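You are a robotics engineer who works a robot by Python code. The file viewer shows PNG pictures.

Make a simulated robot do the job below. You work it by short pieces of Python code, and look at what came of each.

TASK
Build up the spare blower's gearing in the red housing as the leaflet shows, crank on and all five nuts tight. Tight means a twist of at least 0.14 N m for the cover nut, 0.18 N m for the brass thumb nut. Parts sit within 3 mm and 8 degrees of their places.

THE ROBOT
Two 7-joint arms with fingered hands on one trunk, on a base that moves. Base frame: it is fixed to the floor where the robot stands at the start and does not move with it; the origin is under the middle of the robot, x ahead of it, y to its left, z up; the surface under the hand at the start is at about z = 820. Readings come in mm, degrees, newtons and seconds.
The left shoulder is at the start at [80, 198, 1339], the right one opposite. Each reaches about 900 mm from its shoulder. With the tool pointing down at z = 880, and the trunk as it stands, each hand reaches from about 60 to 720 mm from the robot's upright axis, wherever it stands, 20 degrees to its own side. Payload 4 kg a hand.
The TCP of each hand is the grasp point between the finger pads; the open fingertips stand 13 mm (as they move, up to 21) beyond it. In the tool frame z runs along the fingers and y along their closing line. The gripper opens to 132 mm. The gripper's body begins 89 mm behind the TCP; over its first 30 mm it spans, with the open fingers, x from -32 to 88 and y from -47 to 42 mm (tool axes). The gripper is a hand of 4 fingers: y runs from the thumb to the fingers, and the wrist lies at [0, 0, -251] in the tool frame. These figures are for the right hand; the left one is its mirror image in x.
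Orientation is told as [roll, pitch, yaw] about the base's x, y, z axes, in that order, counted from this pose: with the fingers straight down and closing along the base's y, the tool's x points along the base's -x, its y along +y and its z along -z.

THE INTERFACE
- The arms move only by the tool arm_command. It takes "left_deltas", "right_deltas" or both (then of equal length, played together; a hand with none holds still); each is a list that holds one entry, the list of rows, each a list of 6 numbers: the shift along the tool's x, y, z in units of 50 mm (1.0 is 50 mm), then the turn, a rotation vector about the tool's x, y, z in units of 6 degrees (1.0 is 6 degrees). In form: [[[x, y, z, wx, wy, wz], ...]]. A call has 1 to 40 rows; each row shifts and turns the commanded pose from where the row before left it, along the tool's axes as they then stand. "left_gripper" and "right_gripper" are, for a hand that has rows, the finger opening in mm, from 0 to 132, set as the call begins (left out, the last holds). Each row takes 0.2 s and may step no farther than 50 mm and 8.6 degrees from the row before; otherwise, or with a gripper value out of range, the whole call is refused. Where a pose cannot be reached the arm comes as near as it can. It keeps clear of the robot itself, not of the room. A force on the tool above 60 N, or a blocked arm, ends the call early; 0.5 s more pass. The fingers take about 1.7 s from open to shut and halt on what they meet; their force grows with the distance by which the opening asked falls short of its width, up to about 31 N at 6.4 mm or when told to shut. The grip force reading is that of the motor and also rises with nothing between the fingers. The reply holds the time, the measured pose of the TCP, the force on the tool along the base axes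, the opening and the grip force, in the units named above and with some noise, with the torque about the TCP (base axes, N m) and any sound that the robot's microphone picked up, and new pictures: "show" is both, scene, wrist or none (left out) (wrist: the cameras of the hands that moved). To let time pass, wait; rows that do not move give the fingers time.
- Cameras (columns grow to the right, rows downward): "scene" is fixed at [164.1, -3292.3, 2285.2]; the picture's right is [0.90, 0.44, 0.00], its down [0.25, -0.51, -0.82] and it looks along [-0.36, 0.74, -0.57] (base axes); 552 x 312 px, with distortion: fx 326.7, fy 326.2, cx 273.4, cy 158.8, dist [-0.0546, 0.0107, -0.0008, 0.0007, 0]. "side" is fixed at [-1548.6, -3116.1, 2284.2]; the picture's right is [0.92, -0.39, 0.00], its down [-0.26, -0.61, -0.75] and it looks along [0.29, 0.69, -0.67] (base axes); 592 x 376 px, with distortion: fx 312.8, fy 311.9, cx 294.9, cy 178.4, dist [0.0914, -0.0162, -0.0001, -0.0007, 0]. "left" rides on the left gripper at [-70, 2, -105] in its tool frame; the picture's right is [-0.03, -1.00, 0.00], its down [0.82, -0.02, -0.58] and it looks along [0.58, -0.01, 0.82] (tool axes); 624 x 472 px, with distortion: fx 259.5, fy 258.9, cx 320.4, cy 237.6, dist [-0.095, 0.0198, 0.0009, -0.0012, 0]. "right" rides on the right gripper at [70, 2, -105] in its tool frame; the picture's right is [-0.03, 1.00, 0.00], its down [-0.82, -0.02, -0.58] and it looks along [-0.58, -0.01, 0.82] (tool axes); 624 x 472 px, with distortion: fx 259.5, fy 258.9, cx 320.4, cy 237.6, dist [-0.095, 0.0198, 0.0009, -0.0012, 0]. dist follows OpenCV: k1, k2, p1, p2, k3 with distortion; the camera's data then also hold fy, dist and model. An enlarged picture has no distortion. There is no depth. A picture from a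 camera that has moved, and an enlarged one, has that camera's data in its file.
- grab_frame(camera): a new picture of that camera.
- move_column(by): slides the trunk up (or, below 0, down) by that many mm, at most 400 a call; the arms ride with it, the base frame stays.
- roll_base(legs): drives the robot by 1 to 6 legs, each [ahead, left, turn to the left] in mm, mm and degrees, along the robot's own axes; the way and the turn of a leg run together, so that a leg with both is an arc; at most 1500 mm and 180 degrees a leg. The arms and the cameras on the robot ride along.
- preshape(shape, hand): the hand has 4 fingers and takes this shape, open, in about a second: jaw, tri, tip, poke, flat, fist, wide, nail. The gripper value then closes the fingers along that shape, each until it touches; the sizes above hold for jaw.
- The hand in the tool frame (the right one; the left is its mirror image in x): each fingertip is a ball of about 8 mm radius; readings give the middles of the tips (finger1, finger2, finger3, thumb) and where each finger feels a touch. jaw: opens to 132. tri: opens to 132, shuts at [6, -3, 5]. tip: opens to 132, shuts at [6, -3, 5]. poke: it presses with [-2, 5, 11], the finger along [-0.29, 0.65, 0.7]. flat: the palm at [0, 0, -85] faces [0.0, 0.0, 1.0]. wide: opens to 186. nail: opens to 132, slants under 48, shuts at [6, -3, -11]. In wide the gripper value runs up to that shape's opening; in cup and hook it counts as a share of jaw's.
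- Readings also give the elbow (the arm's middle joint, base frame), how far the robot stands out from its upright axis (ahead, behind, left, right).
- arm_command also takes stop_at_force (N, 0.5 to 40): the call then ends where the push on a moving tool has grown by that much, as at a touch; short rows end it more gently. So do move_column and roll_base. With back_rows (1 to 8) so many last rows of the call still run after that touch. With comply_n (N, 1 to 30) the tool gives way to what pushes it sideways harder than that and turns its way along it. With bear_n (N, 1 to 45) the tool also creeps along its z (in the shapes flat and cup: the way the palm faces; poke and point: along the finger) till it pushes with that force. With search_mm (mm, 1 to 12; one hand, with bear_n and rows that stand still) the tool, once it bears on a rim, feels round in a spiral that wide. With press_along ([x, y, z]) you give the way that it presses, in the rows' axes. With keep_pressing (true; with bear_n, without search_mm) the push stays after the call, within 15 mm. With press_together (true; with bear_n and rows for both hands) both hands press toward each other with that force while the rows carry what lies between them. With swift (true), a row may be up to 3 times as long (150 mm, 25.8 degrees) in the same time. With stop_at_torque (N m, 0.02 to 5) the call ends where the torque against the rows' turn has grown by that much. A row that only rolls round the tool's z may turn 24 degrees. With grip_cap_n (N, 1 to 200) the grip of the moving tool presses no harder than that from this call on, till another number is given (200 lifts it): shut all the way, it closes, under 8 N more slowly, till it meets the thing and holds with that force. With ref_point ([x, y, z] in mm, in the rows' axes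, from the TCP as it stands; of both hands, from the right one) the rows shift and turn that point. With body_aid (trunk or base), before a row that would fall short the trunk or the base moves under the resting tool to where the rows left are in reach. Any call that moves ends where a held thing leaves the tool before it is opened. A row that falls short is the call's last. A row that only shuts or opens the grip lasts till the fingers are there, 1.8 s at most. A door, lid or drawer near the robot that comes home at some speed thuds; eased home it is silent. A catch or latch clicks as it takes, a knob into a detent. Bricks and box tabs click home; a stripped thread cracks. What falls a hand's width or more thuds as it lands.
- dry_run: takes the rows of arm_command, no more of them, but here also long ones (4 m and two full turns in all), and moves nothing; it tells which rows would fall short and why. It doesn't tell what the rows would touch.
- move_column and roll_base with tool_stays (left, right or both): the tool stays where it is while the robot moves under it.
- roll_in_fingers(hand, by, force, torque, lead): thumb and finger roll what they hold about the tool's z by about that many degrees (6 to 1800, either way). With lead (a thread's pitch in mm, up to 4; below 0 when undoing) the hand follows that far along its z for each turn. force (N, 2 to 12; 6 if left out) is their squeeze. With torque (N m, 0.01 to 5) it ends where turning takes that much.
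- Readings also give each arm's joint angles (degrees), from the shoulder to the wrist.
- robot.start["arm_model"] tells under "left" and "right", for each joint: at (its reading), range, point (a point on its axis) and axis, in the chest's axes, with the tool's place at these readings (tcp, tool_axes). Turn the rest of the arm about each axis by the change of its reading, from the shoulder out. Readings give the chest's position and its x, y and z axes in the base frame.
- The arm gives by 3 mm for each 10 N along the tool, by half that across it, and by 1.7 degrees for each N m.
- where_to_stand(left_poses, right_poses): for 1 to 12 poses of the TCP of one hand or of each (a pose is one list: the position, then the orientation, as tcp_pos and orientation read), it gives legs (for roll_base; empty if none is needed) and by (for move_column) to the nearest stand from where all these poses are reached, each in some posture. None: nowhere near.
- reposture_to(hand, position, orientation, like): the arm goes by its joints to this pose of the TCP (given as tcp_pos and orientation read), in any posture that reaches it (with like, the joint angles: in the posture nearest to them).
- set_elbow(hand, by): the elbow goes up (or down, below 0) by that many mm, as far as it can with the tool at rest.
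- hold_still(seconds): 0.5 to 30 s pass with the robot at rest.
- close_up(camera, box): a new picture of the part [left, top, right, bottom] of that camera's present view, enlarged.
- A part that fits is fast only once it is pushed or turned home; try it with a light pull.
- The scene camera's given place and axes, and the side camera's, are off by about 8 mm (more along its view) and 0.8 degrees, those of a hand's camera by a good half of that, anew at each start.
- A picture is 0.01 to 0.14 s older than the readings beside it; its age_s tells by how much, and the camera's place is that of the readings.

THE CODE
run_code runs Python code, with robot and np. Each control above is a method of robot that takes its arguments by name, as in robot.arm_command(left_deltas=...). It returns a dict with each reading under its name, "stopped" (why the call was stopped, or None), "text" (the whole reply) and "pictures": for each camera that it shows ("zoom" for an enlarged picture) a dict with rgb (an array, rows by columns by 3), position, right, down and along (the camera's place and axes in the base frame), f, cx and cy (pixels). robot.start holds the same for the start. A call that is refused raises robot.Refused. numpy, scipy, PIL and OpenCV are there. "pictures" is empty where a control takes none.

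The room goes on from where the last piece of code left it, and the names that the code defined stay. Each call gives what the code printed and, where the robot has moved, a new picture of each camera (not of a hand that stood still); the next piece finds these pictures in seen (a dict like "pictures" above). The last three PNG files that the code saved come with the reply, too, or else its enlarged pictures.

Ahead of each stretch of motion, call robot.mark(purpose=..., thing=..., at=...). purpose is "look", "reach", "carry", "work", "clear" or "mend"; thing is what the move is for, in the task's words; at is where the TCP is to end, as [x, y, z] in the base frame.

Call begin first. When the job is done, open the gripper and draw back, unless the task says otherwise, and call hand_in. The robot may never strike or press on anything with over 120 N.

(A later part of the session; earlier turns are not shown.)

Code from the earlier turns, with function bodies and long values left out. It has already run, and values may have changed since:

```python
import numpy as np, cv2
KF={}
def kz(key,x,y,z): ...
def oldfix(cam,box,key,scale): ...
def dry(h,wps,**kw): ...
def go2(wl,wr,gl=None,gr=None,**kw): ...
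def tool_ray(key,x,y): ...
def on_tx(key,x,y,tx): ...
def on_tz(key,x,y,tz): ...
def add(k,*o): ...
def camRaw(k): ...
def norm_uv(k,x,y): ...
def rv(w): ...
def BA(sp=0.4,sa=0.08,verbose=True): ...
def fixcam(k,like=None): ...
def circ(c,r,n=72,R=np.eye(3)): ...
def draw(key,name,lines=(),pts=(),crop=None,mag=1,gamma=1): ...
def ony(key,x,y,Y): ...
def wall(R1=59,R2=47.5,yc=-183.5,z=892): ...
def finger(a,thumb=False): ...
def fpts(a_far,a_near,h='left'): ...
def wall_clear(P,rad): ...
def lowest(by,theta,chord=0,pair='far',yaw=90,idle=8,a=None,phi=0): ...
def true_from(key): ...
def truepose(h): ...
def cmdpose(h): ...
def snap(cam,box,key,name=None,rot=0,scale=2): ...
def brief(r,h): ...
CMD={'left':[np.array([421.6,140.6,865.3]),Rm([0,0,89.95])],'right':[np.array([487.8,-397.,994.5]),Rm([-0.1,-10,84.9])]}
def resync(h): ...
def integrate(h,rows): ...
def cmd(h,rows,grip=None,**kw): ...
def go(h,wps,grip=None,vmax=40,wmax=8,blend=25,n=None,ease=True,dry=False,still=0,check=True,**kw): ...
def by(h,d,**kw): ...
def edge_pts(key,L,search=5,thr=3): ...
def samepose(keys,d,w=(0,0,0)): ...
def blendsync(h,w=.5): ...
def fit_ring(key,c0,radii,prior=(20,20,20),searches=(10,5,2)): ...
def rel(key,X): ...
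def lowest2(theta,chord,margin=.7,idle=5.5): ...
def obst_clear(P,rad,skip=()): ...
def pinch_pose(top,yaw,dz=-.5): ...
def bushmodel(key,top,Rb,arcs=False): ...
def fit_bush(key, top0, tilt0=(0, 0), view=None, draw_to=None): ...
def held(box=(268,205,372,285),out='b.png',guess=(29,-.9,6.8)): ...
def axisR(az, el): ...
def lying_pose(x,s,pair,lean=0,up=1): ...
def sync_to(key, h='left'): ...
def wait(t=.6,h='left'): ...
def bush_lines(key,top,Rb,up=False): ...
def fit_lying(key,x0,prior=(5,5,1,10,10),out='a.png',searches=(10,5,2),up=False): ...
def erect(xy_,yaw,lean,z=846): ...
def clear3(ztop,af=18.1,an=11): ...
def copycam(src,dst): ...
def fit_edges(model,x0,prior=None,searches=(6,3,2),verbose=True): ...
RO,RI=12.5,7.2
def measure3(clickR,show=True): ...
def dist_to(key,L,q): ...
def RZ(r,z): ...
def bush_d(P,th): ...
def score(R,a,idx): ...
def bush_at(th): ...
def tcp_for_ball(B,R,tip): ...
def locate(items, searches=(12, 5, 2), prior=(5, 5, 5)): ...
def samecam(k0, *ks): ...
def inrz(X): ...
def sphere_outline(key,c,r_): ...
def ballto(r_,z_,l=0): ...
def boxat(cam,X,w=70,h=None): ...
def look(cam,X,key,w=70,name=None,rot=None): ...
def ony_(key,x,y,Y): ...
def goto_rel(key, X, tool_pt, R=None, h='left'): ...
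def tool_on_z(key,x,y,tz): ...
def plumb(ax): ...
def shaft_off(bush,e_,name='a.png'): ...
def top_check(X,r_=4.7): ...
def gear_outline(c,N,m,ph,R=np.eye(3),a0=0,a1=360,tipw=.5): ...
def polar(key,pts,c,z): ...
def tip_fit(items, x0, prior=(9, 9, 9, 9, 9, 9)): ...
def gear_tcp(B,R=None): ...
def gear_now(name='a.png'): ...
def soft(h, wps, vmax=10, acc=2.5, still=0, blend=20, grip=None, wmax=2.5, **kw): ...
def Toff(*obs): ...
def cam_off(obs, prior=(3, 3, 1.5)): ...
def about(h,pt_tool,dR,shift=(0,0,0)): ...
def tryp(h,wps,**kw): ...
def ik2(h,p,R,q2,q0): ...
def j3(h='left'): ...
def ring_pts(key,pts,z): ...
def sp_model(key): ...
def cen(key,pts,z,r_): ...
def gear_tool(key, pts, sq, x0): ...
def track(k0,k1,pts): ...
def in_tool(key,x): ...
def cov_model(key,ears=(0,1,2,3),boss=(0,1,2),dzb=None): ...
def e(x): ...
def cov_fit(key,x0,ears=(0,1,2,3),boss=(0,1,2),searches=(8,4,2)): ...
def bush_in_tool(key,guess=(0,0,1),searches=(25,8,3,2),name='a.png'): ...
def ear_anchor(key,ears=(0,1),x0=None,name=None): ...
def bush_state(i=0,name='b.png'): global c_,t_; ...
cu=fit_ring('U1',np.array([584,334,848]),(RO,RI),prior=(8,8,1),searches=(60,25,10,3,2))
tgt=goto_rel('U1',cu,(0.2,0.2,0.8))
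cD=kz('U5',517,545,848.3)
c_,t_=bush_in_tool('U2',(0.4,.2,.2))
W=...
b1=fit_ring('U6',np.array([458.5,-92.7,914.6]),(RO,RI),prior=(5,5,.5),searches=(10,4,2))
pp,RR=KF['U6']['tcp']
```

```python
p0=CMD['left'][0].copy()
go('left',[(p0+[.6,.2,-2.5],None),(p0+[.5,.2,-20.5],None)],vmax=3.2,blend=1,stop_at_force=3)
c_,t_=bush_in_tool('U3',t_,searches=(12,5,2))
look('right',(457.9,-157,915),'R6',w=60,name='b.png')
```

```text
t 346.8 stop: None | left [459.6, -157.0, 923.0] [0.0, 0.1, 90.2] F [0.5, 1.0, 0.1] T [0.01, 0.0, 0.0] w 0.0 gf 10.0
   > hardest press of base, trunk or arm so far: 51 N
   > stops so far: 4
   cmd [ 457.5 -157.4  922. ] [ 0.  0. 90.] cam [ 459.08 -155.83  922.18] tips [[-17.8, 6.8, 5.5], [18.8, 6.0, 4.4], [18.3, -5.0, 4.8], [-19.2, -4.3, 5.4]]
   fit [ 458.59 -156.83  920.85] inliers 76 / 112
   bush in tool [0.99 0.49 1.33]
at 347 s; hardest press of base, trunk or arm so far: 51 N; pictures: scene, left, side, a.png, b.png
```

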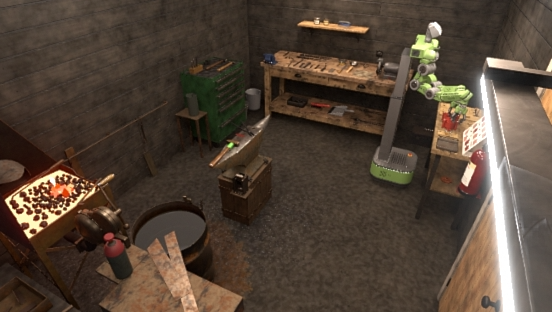

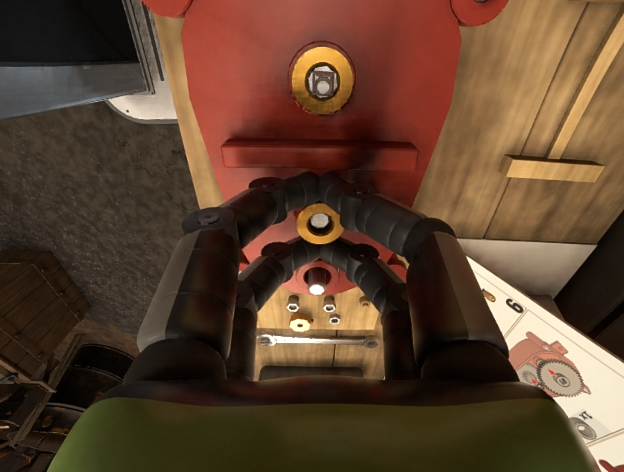

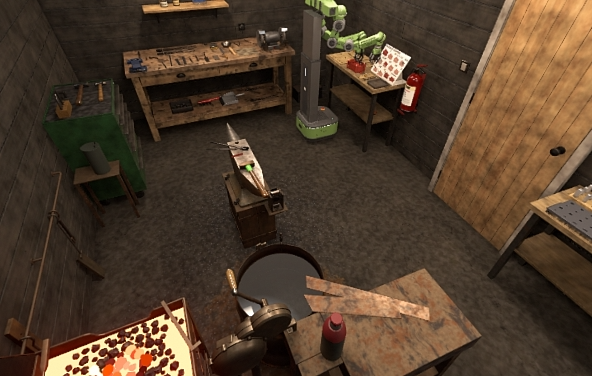

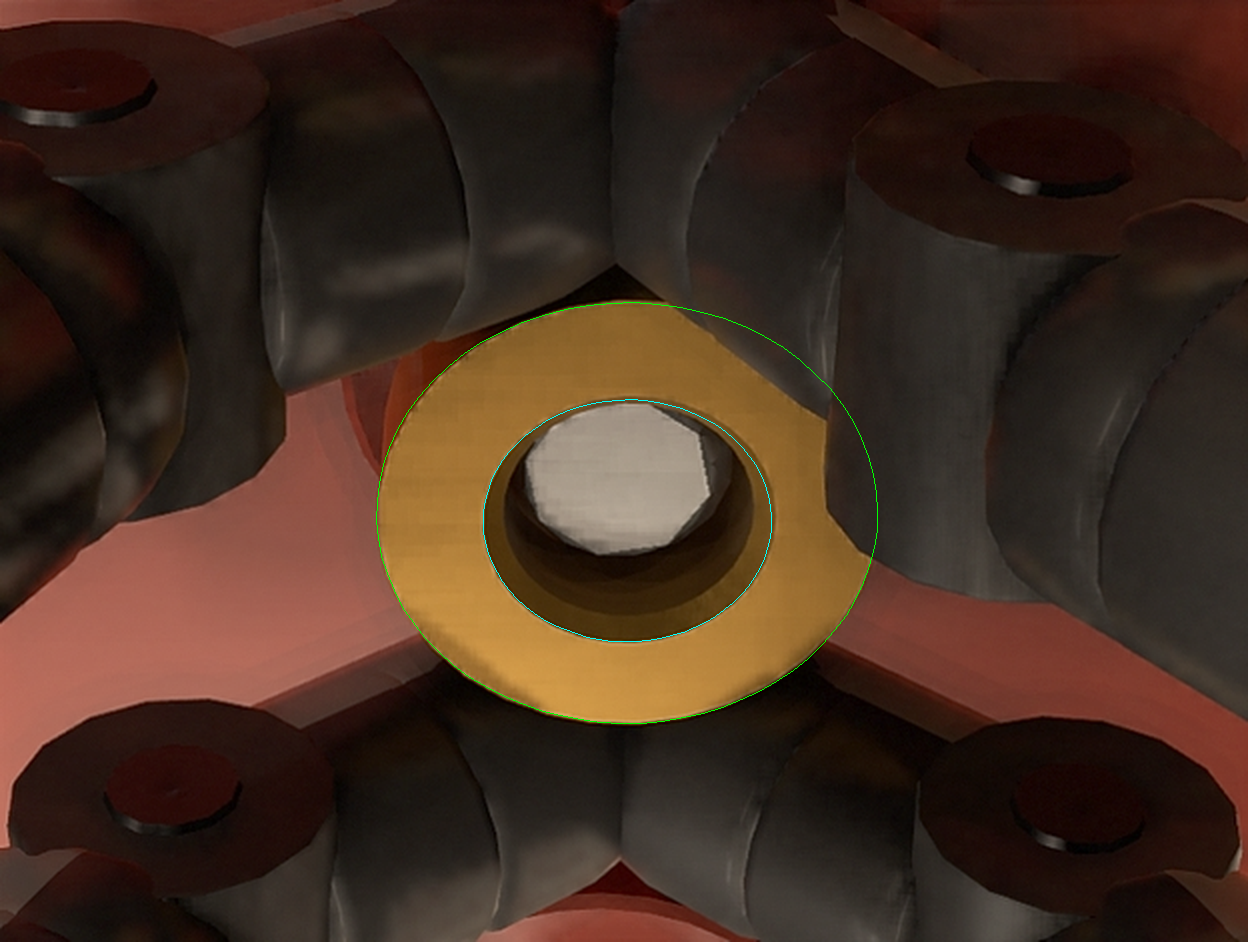

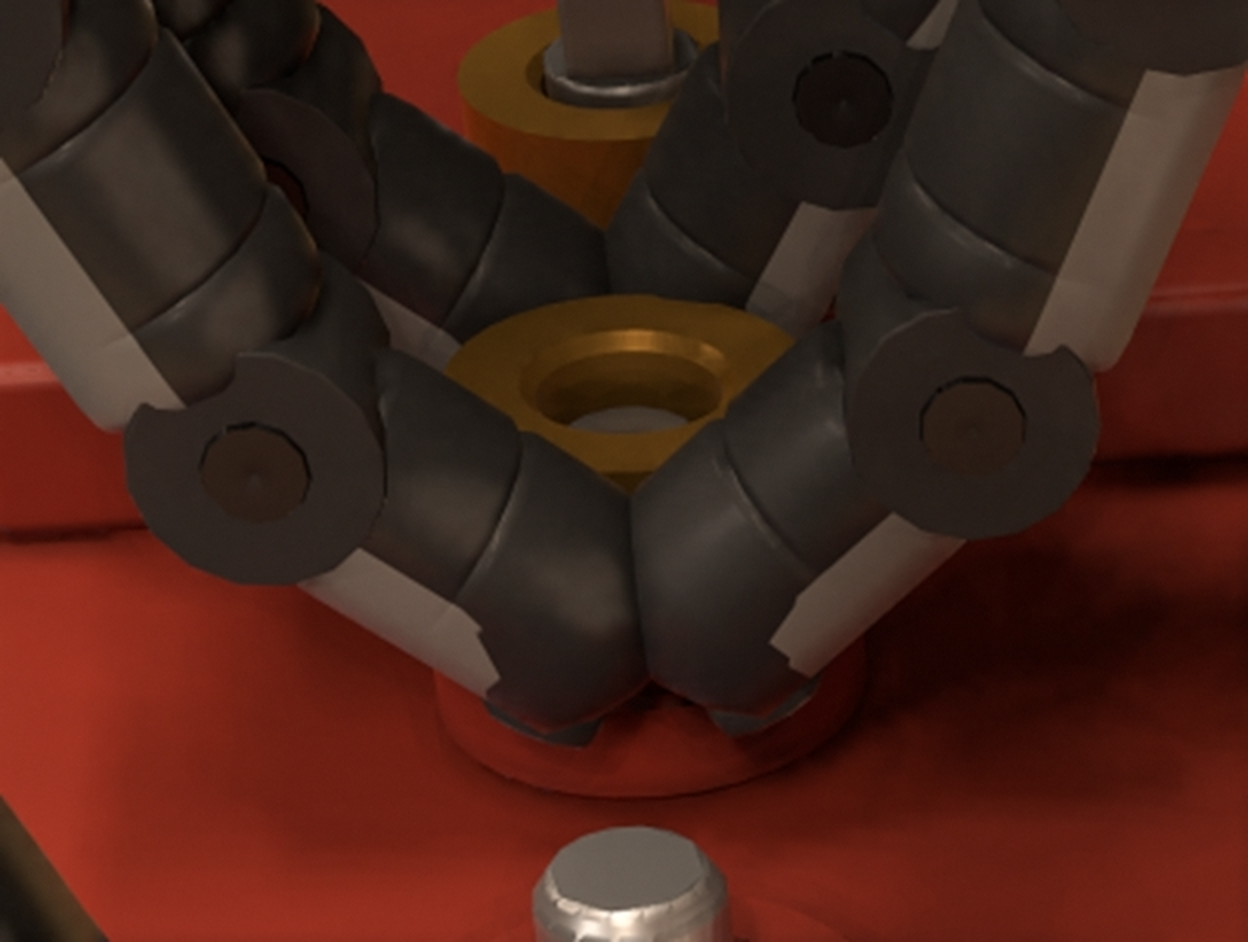

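```python
robot.mark(purpose='clear',thing='bush',at=[457.5,-157.4,960])
cmd('left',[[0.]*6]*2,grip=9)
c_,t2=bush_in_tool('U3',(0,0,7.5),searches=(30,10,4,2))
if c_[2]<915.6:
    robot.mark(purpose='reach',thing='bush',at=[702,326.6,870])
    W=[((458,-157,962),[0,0,90]),((520,-50,970),None),((640,270,955),None),((700,326,905),None),((701.5,327.5,873),None)]
    go('left',W,grip=14,vmax=42,blend=18,still=2);print(j3())
    look('left',cD,'U1',w=70)
    cu=fit_ring('U1',cD,(RO,RI),prior=(8,8,1),searches=(60,25,10,3,2));pp,RR=KF['U1']['tcp'];print(RR.T@(cu-pp))
    draw('U1','c.png',[circ(cu,RO),circ(cu,RI)])
look('right',(457.9,-170,912),'R6',w=80,name='b.png')
```

```text
t 347.8 stop: None | left [459.7, -157.0, 923.4] [-0.1, 0.2, 90.2] F [0.2, -0.2, 0.2] T [-0.01, 0.02, -0.01] w 10.7 gf 0.0
   > left_mean force: [-0.16, -0.23, -0.13]
   > right_mean force: [-0.07, -0.24, 0.18]
   > hardest press of base, trunk or arm so far: 51 N
   > stops so far: 4
   cmd [ 457.5 -157.4  922. ] [ 0.  0. 90.] cam [ 459.25 -155.79  922.52] tips [[-17.9, 13.2, 6.2], [18.3, 12.2, 3.7], [18.2, -12.0, 5.0], [-19.5, -13.2, 5.1]]
   fit [ 457.83 -156.59  914.13] inliers 131 / 145
   bush in tool [0.81 1.44 8.38]
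t 352.4 stop: None | left [699.5, 328.4, 872.1] [-0.1, 0.2, 90.2] F [-0.3, -0.7, 0.1] T [0.0, -0.01, 0.02] w 14.8 gf 0.0
   > left_mean force: [0.19, -0.09, -0.06]
   > right_mean force: [0.1, 0.08, -0.02]
   > hardest press of base, trunk or arm so far: 51 N
   > stops so far: 4
   cmd [701.5 327.5 873. ] [ 0.  0. 90.] cam [700.39 328.39 872.13] tips [[-17.6, 14.0, 4.3], [17.9, 14.4, 4.7], [17.8, -15.1, 5.4], [-19.4, -14.9, 4.8]]
[ 248.  208. 1222.]
   fit [701.48 327.49 848.62] inliers 80 / 128
[ 0.86 -1.08 23.51]
at 352 s; hardest press of base, trunk or arm so far: 51 N; pictures: scene, left, side, a.png, c.png, b.png
```

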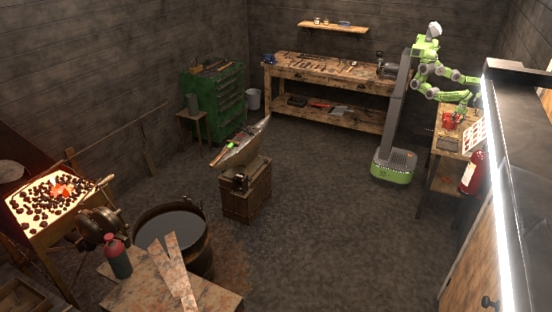

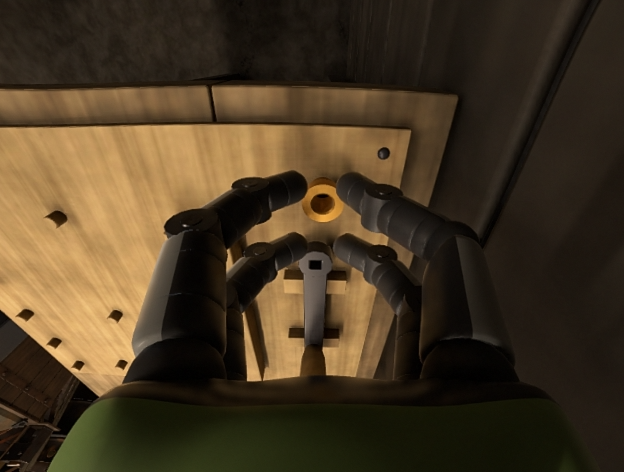

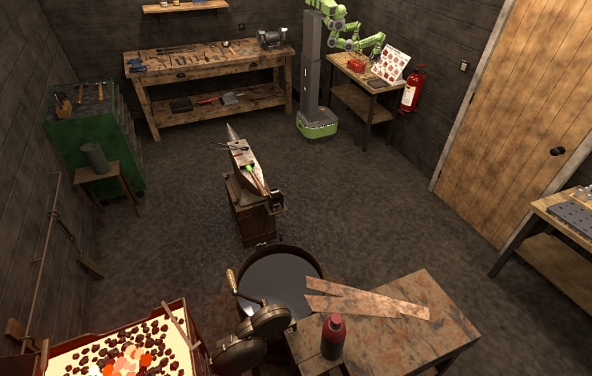

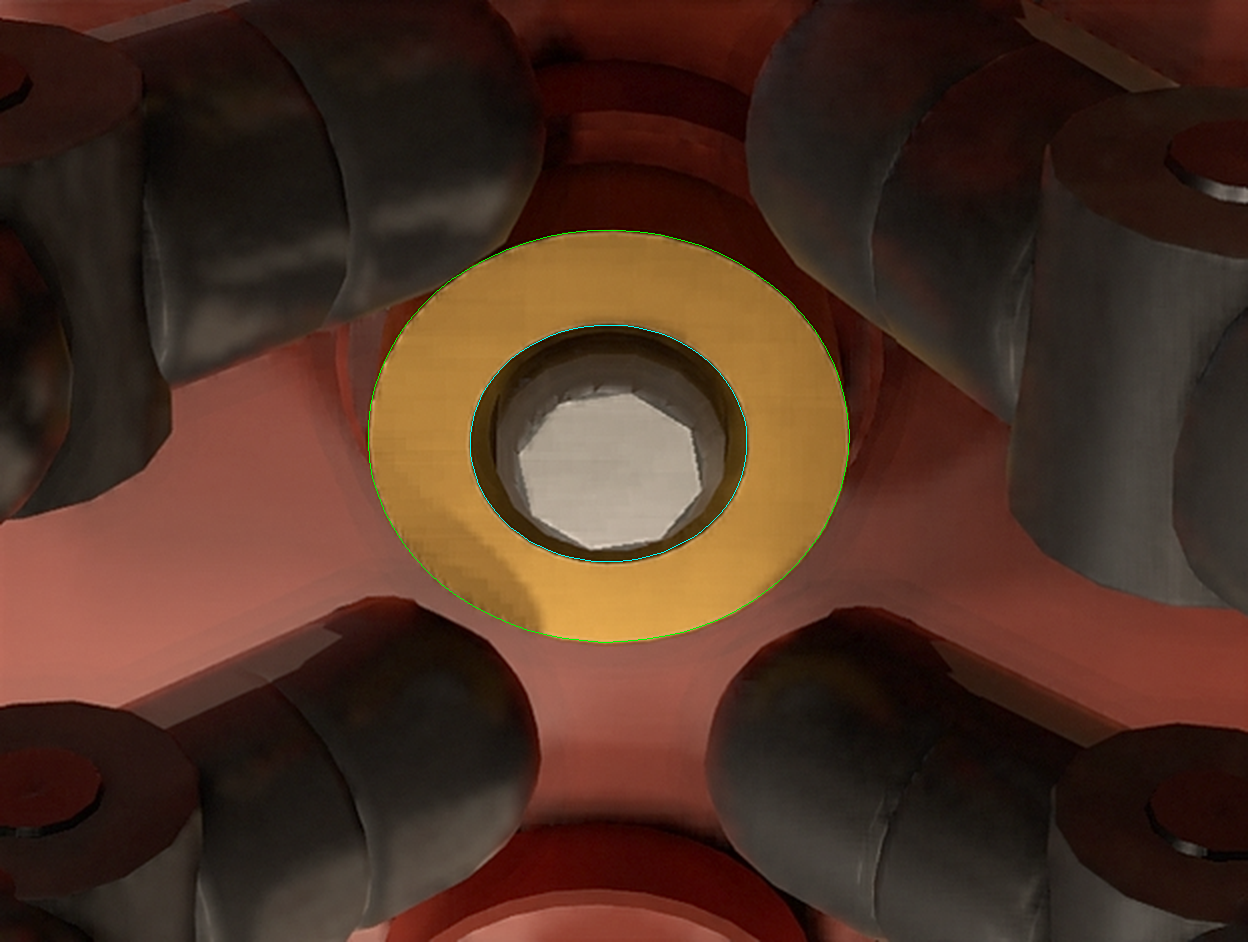

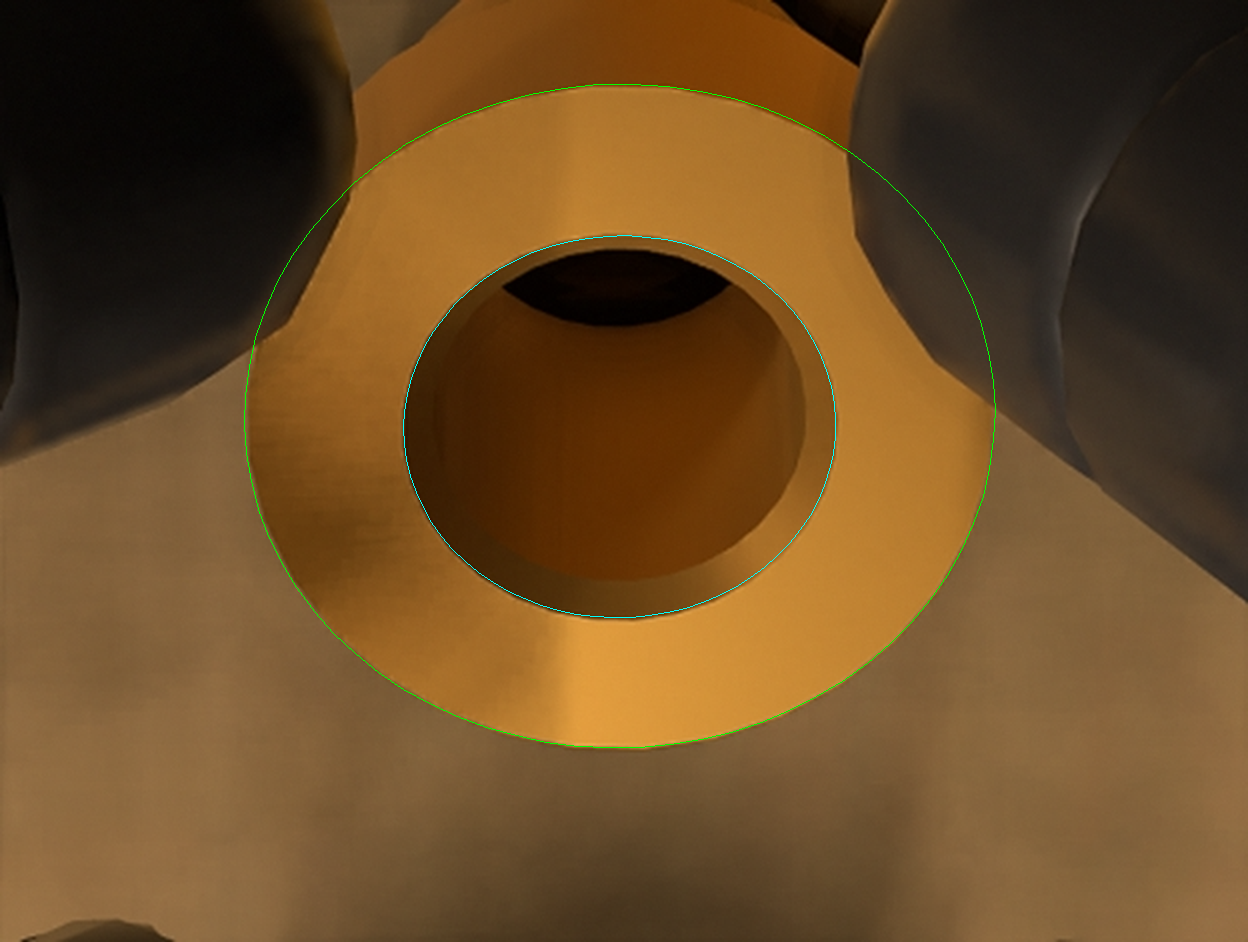

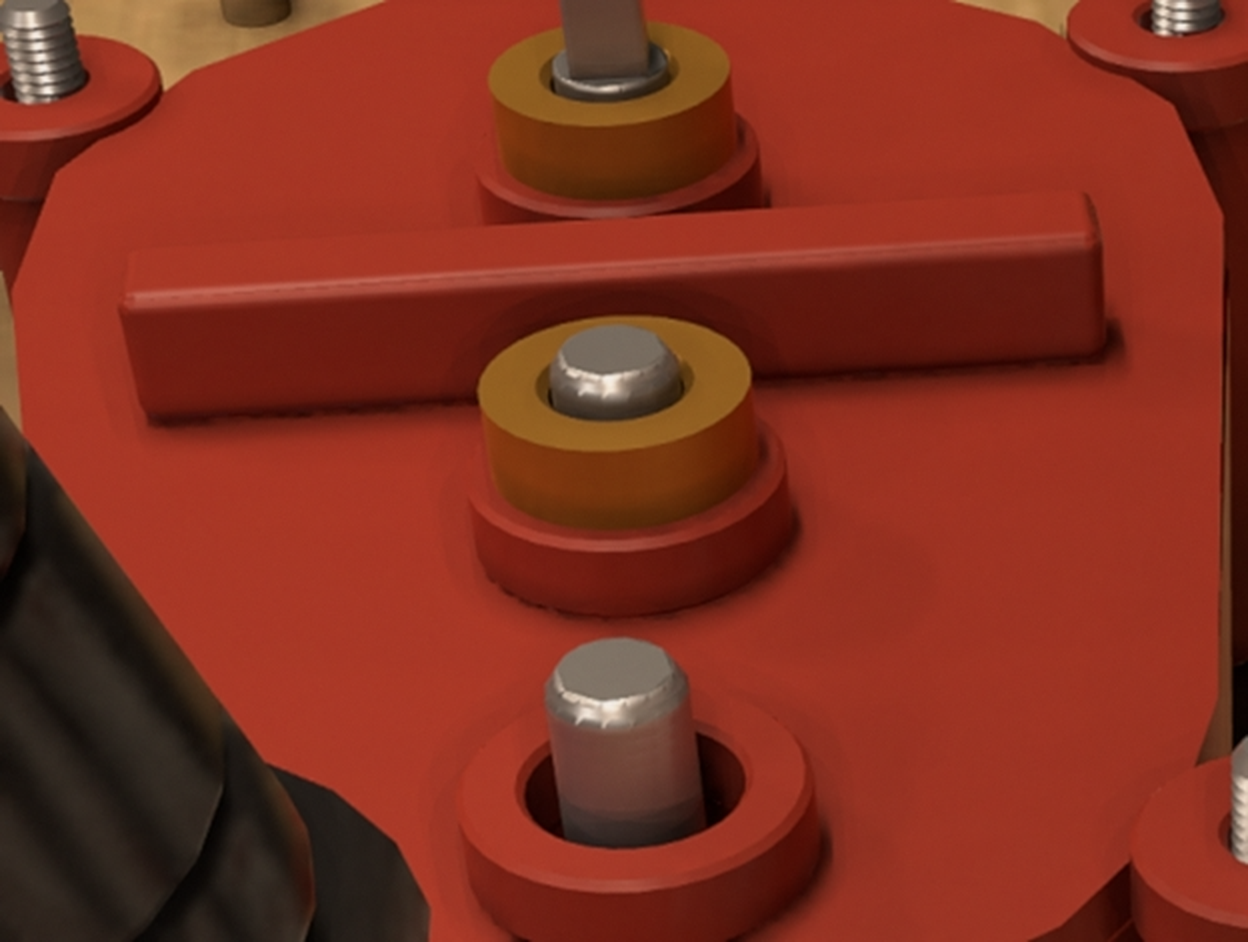

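```python
snap('left',[235,235,395,385],'CR1','b.png')
tgt=goto_rel('U1',cu,(0.2,0.2,0.5));print(tgt)
go('left',[(tgt+[0,0,12],None),(tgt,None)],vmax=7,grip=12,blend=3,stop_at_force=3,still=2)
c_,t_=bush_in_tool('U2')
snap('left',[235,245,395,395],'CR2','c.png')
```

```text
[702.79 326.8  849.99]
t 354.1 stop: None | left [702.1, 326.1, 848.3] [-0.1, 0.2, 90.2] F [0.8, -0.4, 0.1] T [-0.03, -0.01, -0.02] w 12.0 gf 0.1
   > left_mean force: [-0.21, 0.0, 0.21]
   > right_mean force: [0.56, 0.01, -0.1]
   > hardest press of base, trunk or arm so far: 51 N
   > stops so far: 4
   cmd [702.79 326.8  849.99] [ 0.  0. 90.] cam [702.57 326.86 848.61] tips [[-17.9, 13.4, 6.3], [18.0, 14.1, 4.6], [18.2, -14.0, 5.7], [-19.3, -14.6, 4.7]]
   fit [701.5  327.44 848.31] inliers 135 / 146
   bush in tool [-0.59  1.06  0.3 ]
at 354 s; hardest press of base, trunk or arm so far: 51 N; pictures: scene, left, side, b.png, a.png, c.png
```

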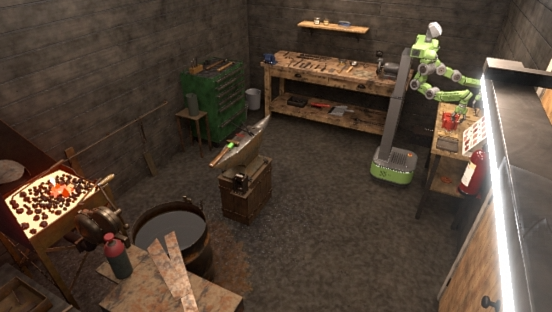

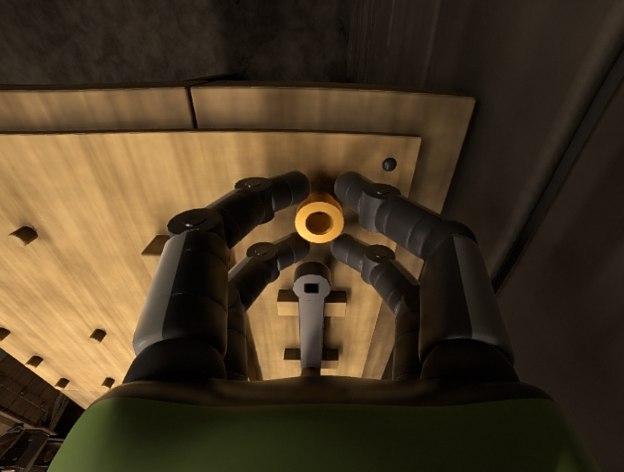

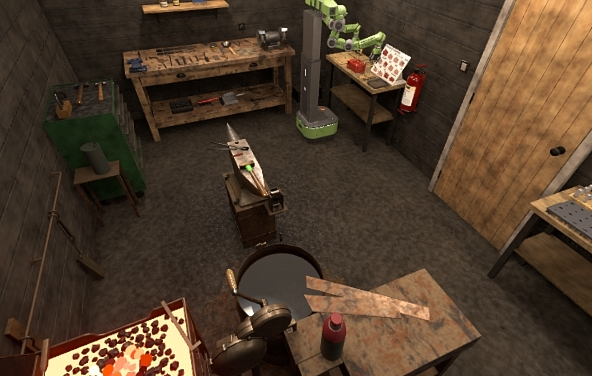

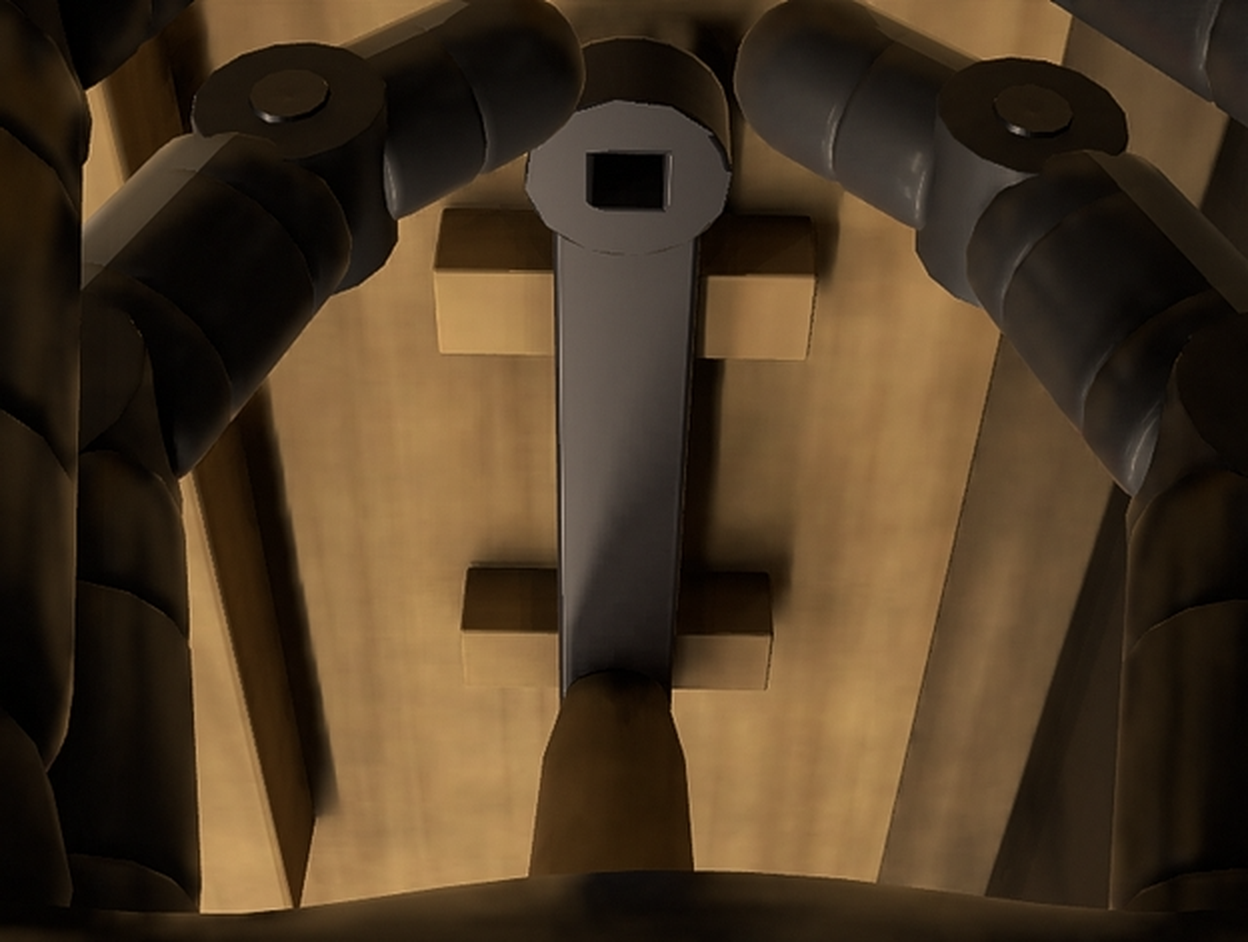

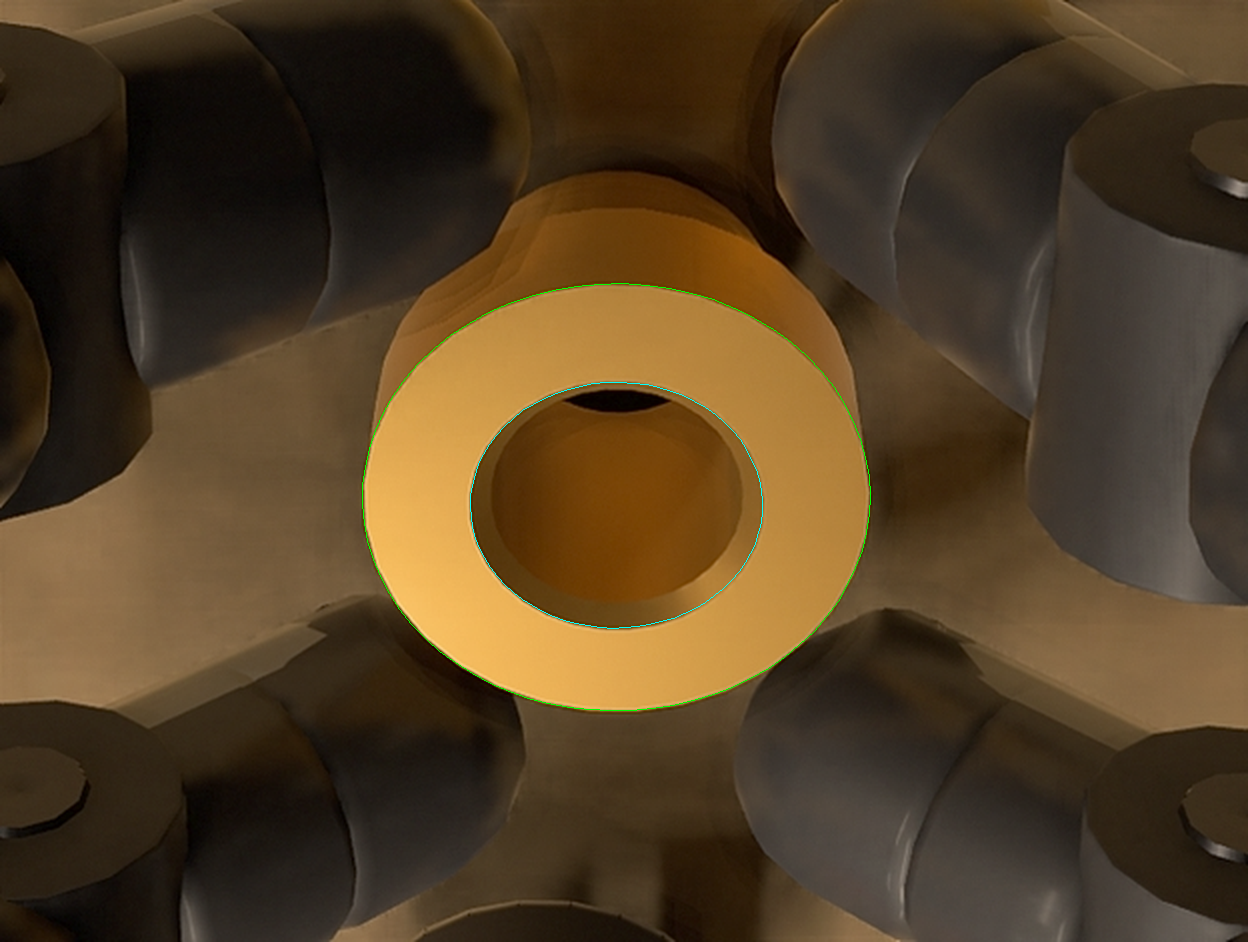

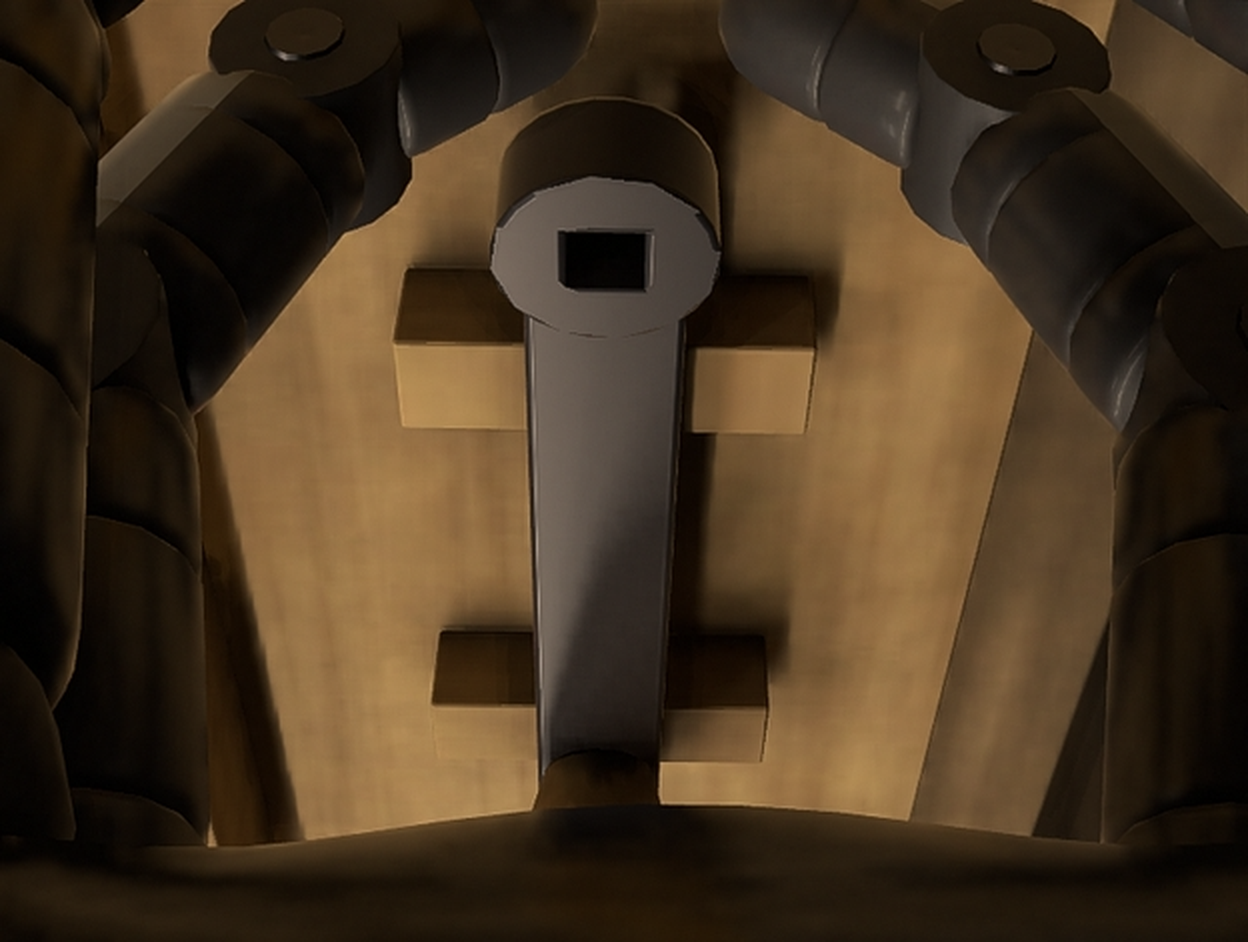

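```python
cmd('left',[[-.7/50,.7/50,0,0,0,0]]+[[0.]*6]*6,grip=0,grip_cap_n=10)
c_,t_=bush_in_tool('U2',(0.3,.5,-.3))
assert np.abs(t_-[0.3,.4,0]).max()<1.5
robot.mark(purpose='carry',thing='bush',at=[458,-210.2,921])
W=[(CMD['left'][0]+[0,0,40],None),((630,240,945),None),((510,-70,972),None),((461,-200,966),None),((456.9,-210.2,942.5),None)]
soft('left',W,vmax=34,acc=6,blend=18,still=2)
c_,t_=bush_in_tool('U3',t_,searches=(12,5,2))
snap('left',[160,0,480,270],'U6','c.png')
look('right',(457.9,-210,922),'R6',w=75,name='b.png')
b2=fit_ring('U6',np.array([458.5,-157.7,914.2]),(RO,RI),prior=(5,5,.5),searches=(15,6,2));pp,RR=KF['U6']['tcp']
print('boss3',b2+[0.25,-52.5,0],'bush bottom',pp+RR@(t_+[0,0,20.5]))
```

```text
t 356.1 stop: None | left [702.0, 328.6, 850.4] [-0.1, 0.2, 90.2] F [-0.3, -0.5, -0.2] T [0.02, 0.0, 0.0] w 0.2 gf 10.0
   > left_mean force: [-0.15, -0.04, 0.19]
   > right_mean force: [-0.08, -0.23, 0.03]
   > hardest press of base, trunk or arm so far: 51 N
   > stops so far: 4
   cmd [702.09 327.5  849.99] [ 0.  0. 90.] cam [702.64 327.29 847.72] tips [[-17.8, 5.2, 6.2], [17.7, 3.6, 5.0], [17.4, -7.6, 5.3], [-18.7, -4.5, 4.8]]
   fit [703.26 327.21 848.28] inliers 104 / 126
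   bush in tool [ 0.08 -0.62 -0.56]
t 362.6 stop: None | left [458.0, -212.2, 943.5] [-0.1, 0.2, 90.2] F [0.3, -0.4, -0.5] T [0.02, 0.01, 0.04] w 0.2 gf 10.1
   > left_mean force: [0.06, -0.03, -0.36]
   > right_mean force: [-0.36, 0.15, -0.05]
   > hardest press of base, trunk or arm so far: 51 N
   > stops so far: 4
   cmd [ 456.9 -210.2  942.5] [ 0.  0. 90.] cam [ 457.99 -209.98  943.98] tips [[-17.8, 5.2, 6.2], [17.7, 3.6, 5.0], [17.4, -7.6, 5.3], [-18.7, -4.5, 4.8]]
   fit [ 458.76 -210.05  944.36] inliers 102 / 127
   bush in tool [ 0.08 -0.78 -0.38]
   fit [ 458.35 -157.47  914.04] inliers 135 / 144
boss3 [ 458.6  -209.97  914.04] bush bottom [ 458.78 -210.05  923.86]
at 363 s; hardest press of base, trunk or arm so far: 51 N; pictures: scene, left, side, a.png, c.png, b.png
```

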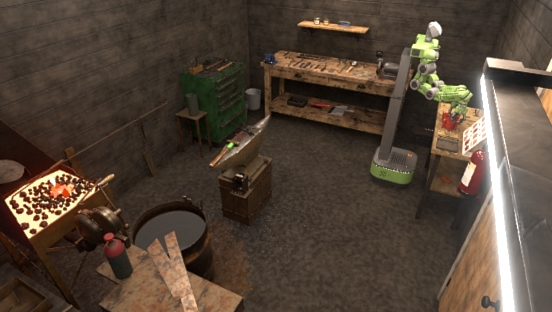

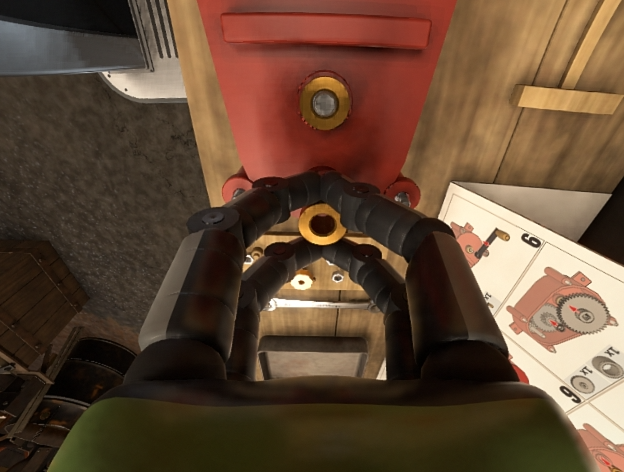

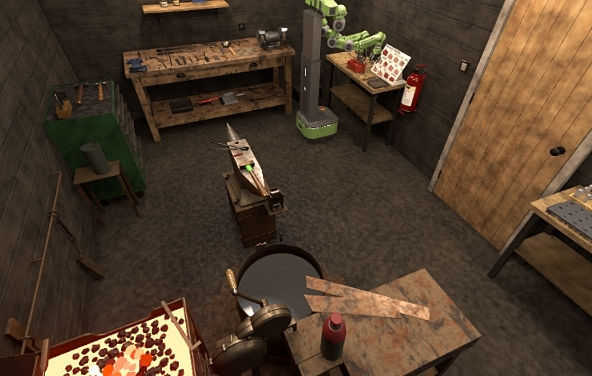

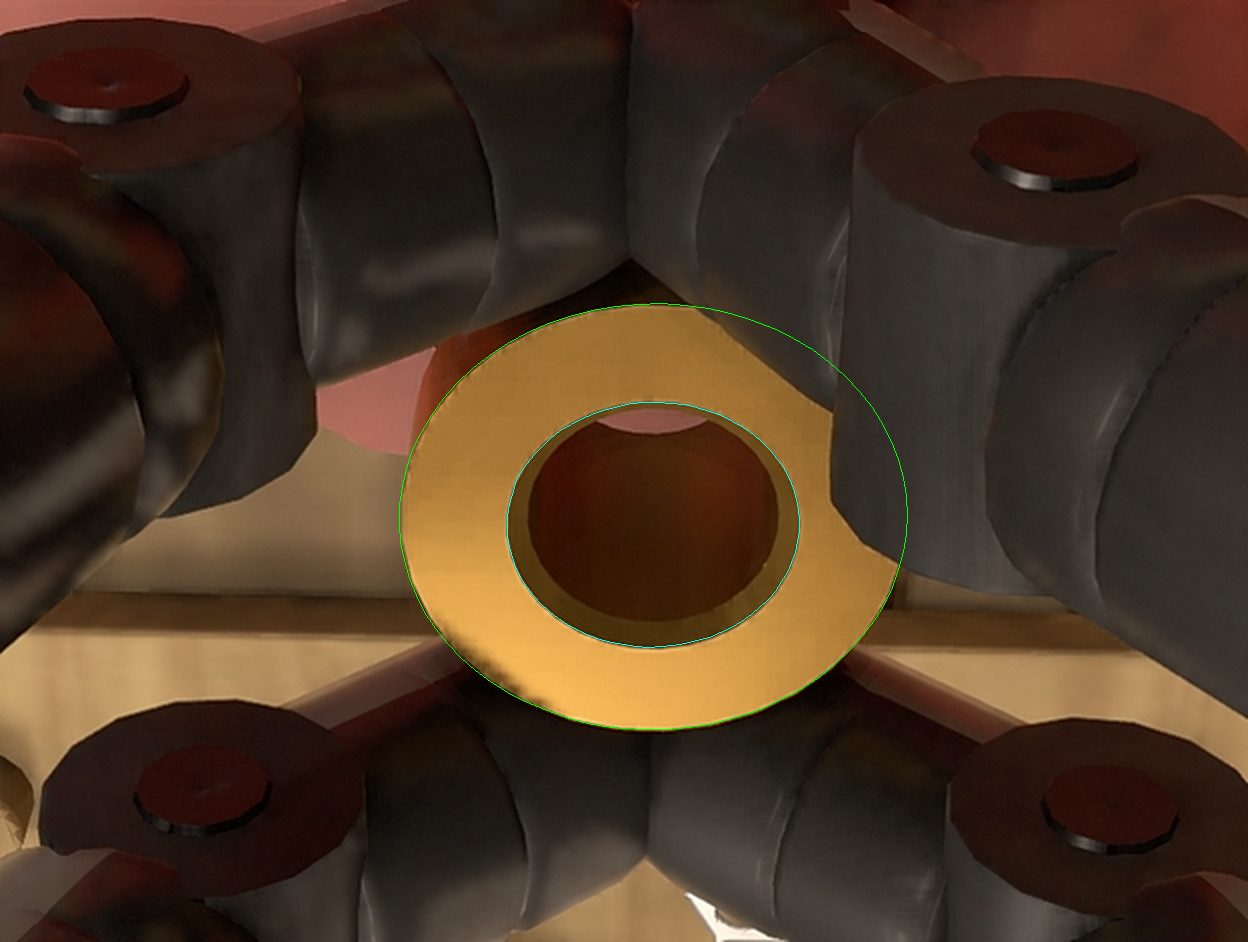

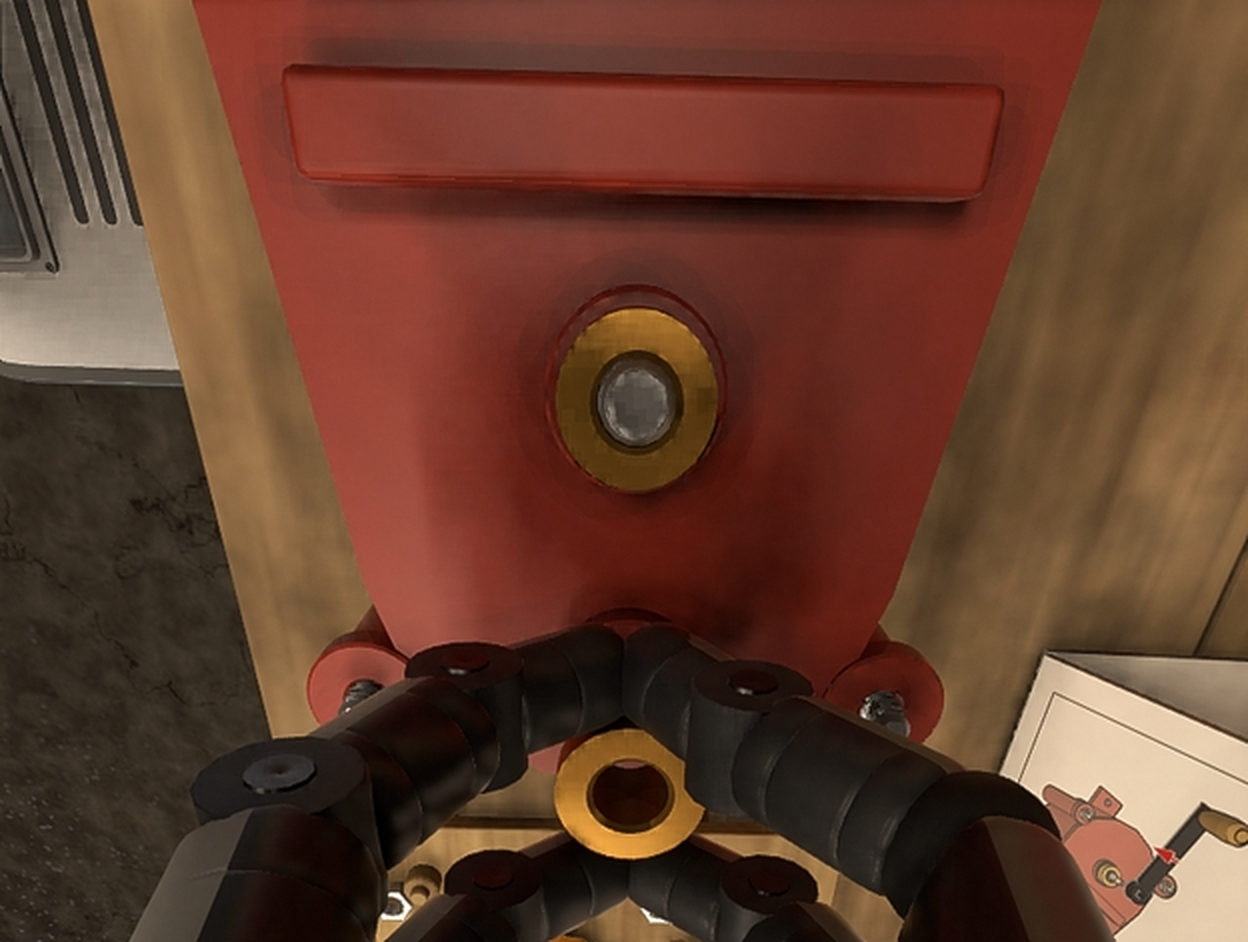

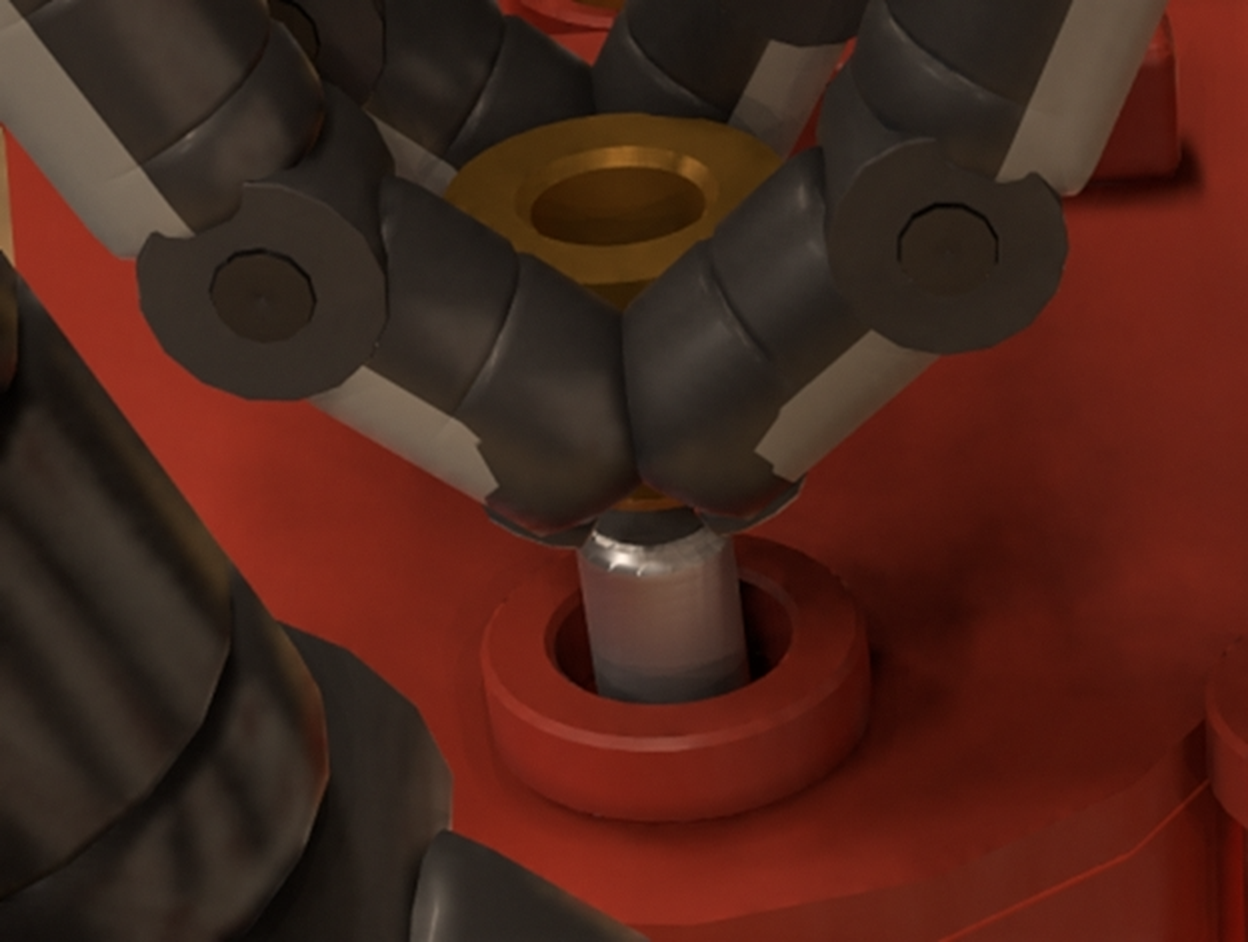

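```python
p0=CMD['left'][0].copy()
r=go('left',[(p0+[-.3,-.2,-5],None),(p0+[-.6,-.6,-22],None)],vmax=3.4,blend=1,stop_at_force=3)
c_,t_=bush_in_tool('U3',t_,searches=(12,5,2))
if c_[2]<923.5:
    robot.mark(purpose='clear',thing='bush',at=[457,-210,960])
    cmd('left',[[0.]*6]*2,grip=9)
    c_,t2=bush_in_tool('U3',(0,0,7.5),searches=(30,10,4,2))
look('right',(457.9,-210,915),'R6',w=75,name='b.png')
```

```text
t 364.6 stop: None | left [457.9, -211.6, 922.0] [-0.1, 0.1, 90.2] F [-0.8, 0.7, 2.3] T [0.06, 0.01, 0.03] w 0.2 gf 6.6
   > hardest press of base, trunk or arm so far: 51 N
   > stops so far: 4
   cmd [ 456.3 -210.8  920.5] [ 0.  0. 90.] cam [ 458.65 -210.02  921.51] tips [[-17.8, 5.2, 6.2], [17.7, 3.6, 5.0], [17.4, -7.6, 5.3], [-18.7, -4.5, 4.8]]
   fit [ 459.45 -210.5   920.9 ] inliers 116 / 126
   bush in tool [ 0.49 -0.8   0.61]
t 365.6 stop: None | left [457.7, -211.8, 921.5] [-0.1, 0.2, 90.2] F [-0.9, 0.0, -0.1] T [-0.04, 0.02, 0.03] w 9.6 gf 0.1
   > left_mean force: [-0.01, 0.59, 0.32]
   > right_mean force: [0.2, -0.16, -0.11]
   > hardest press of base, trunk or arm so far: 51 N
   > stops so far: 4
   cmd [ 456.3 -210.8  920.5] [ 0.  0. 90.] cam [ 458.04 -211.17  922.41] tips [[-18.2, 11.9, 4.8], [17.6, 13.1, 5.4], [18.2, -12.1, 4.8], [-19.4, -13.0, 4.6]]
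   fit [ 458.63 -211.15  915.65] inliers 140 / 145
   bush in tool [-0.04 -0.59  6.76]
at 366 s; hardest press of base, trunk or arm so far: 51 N; pictures: scene, left, side, a.png, b.png
```

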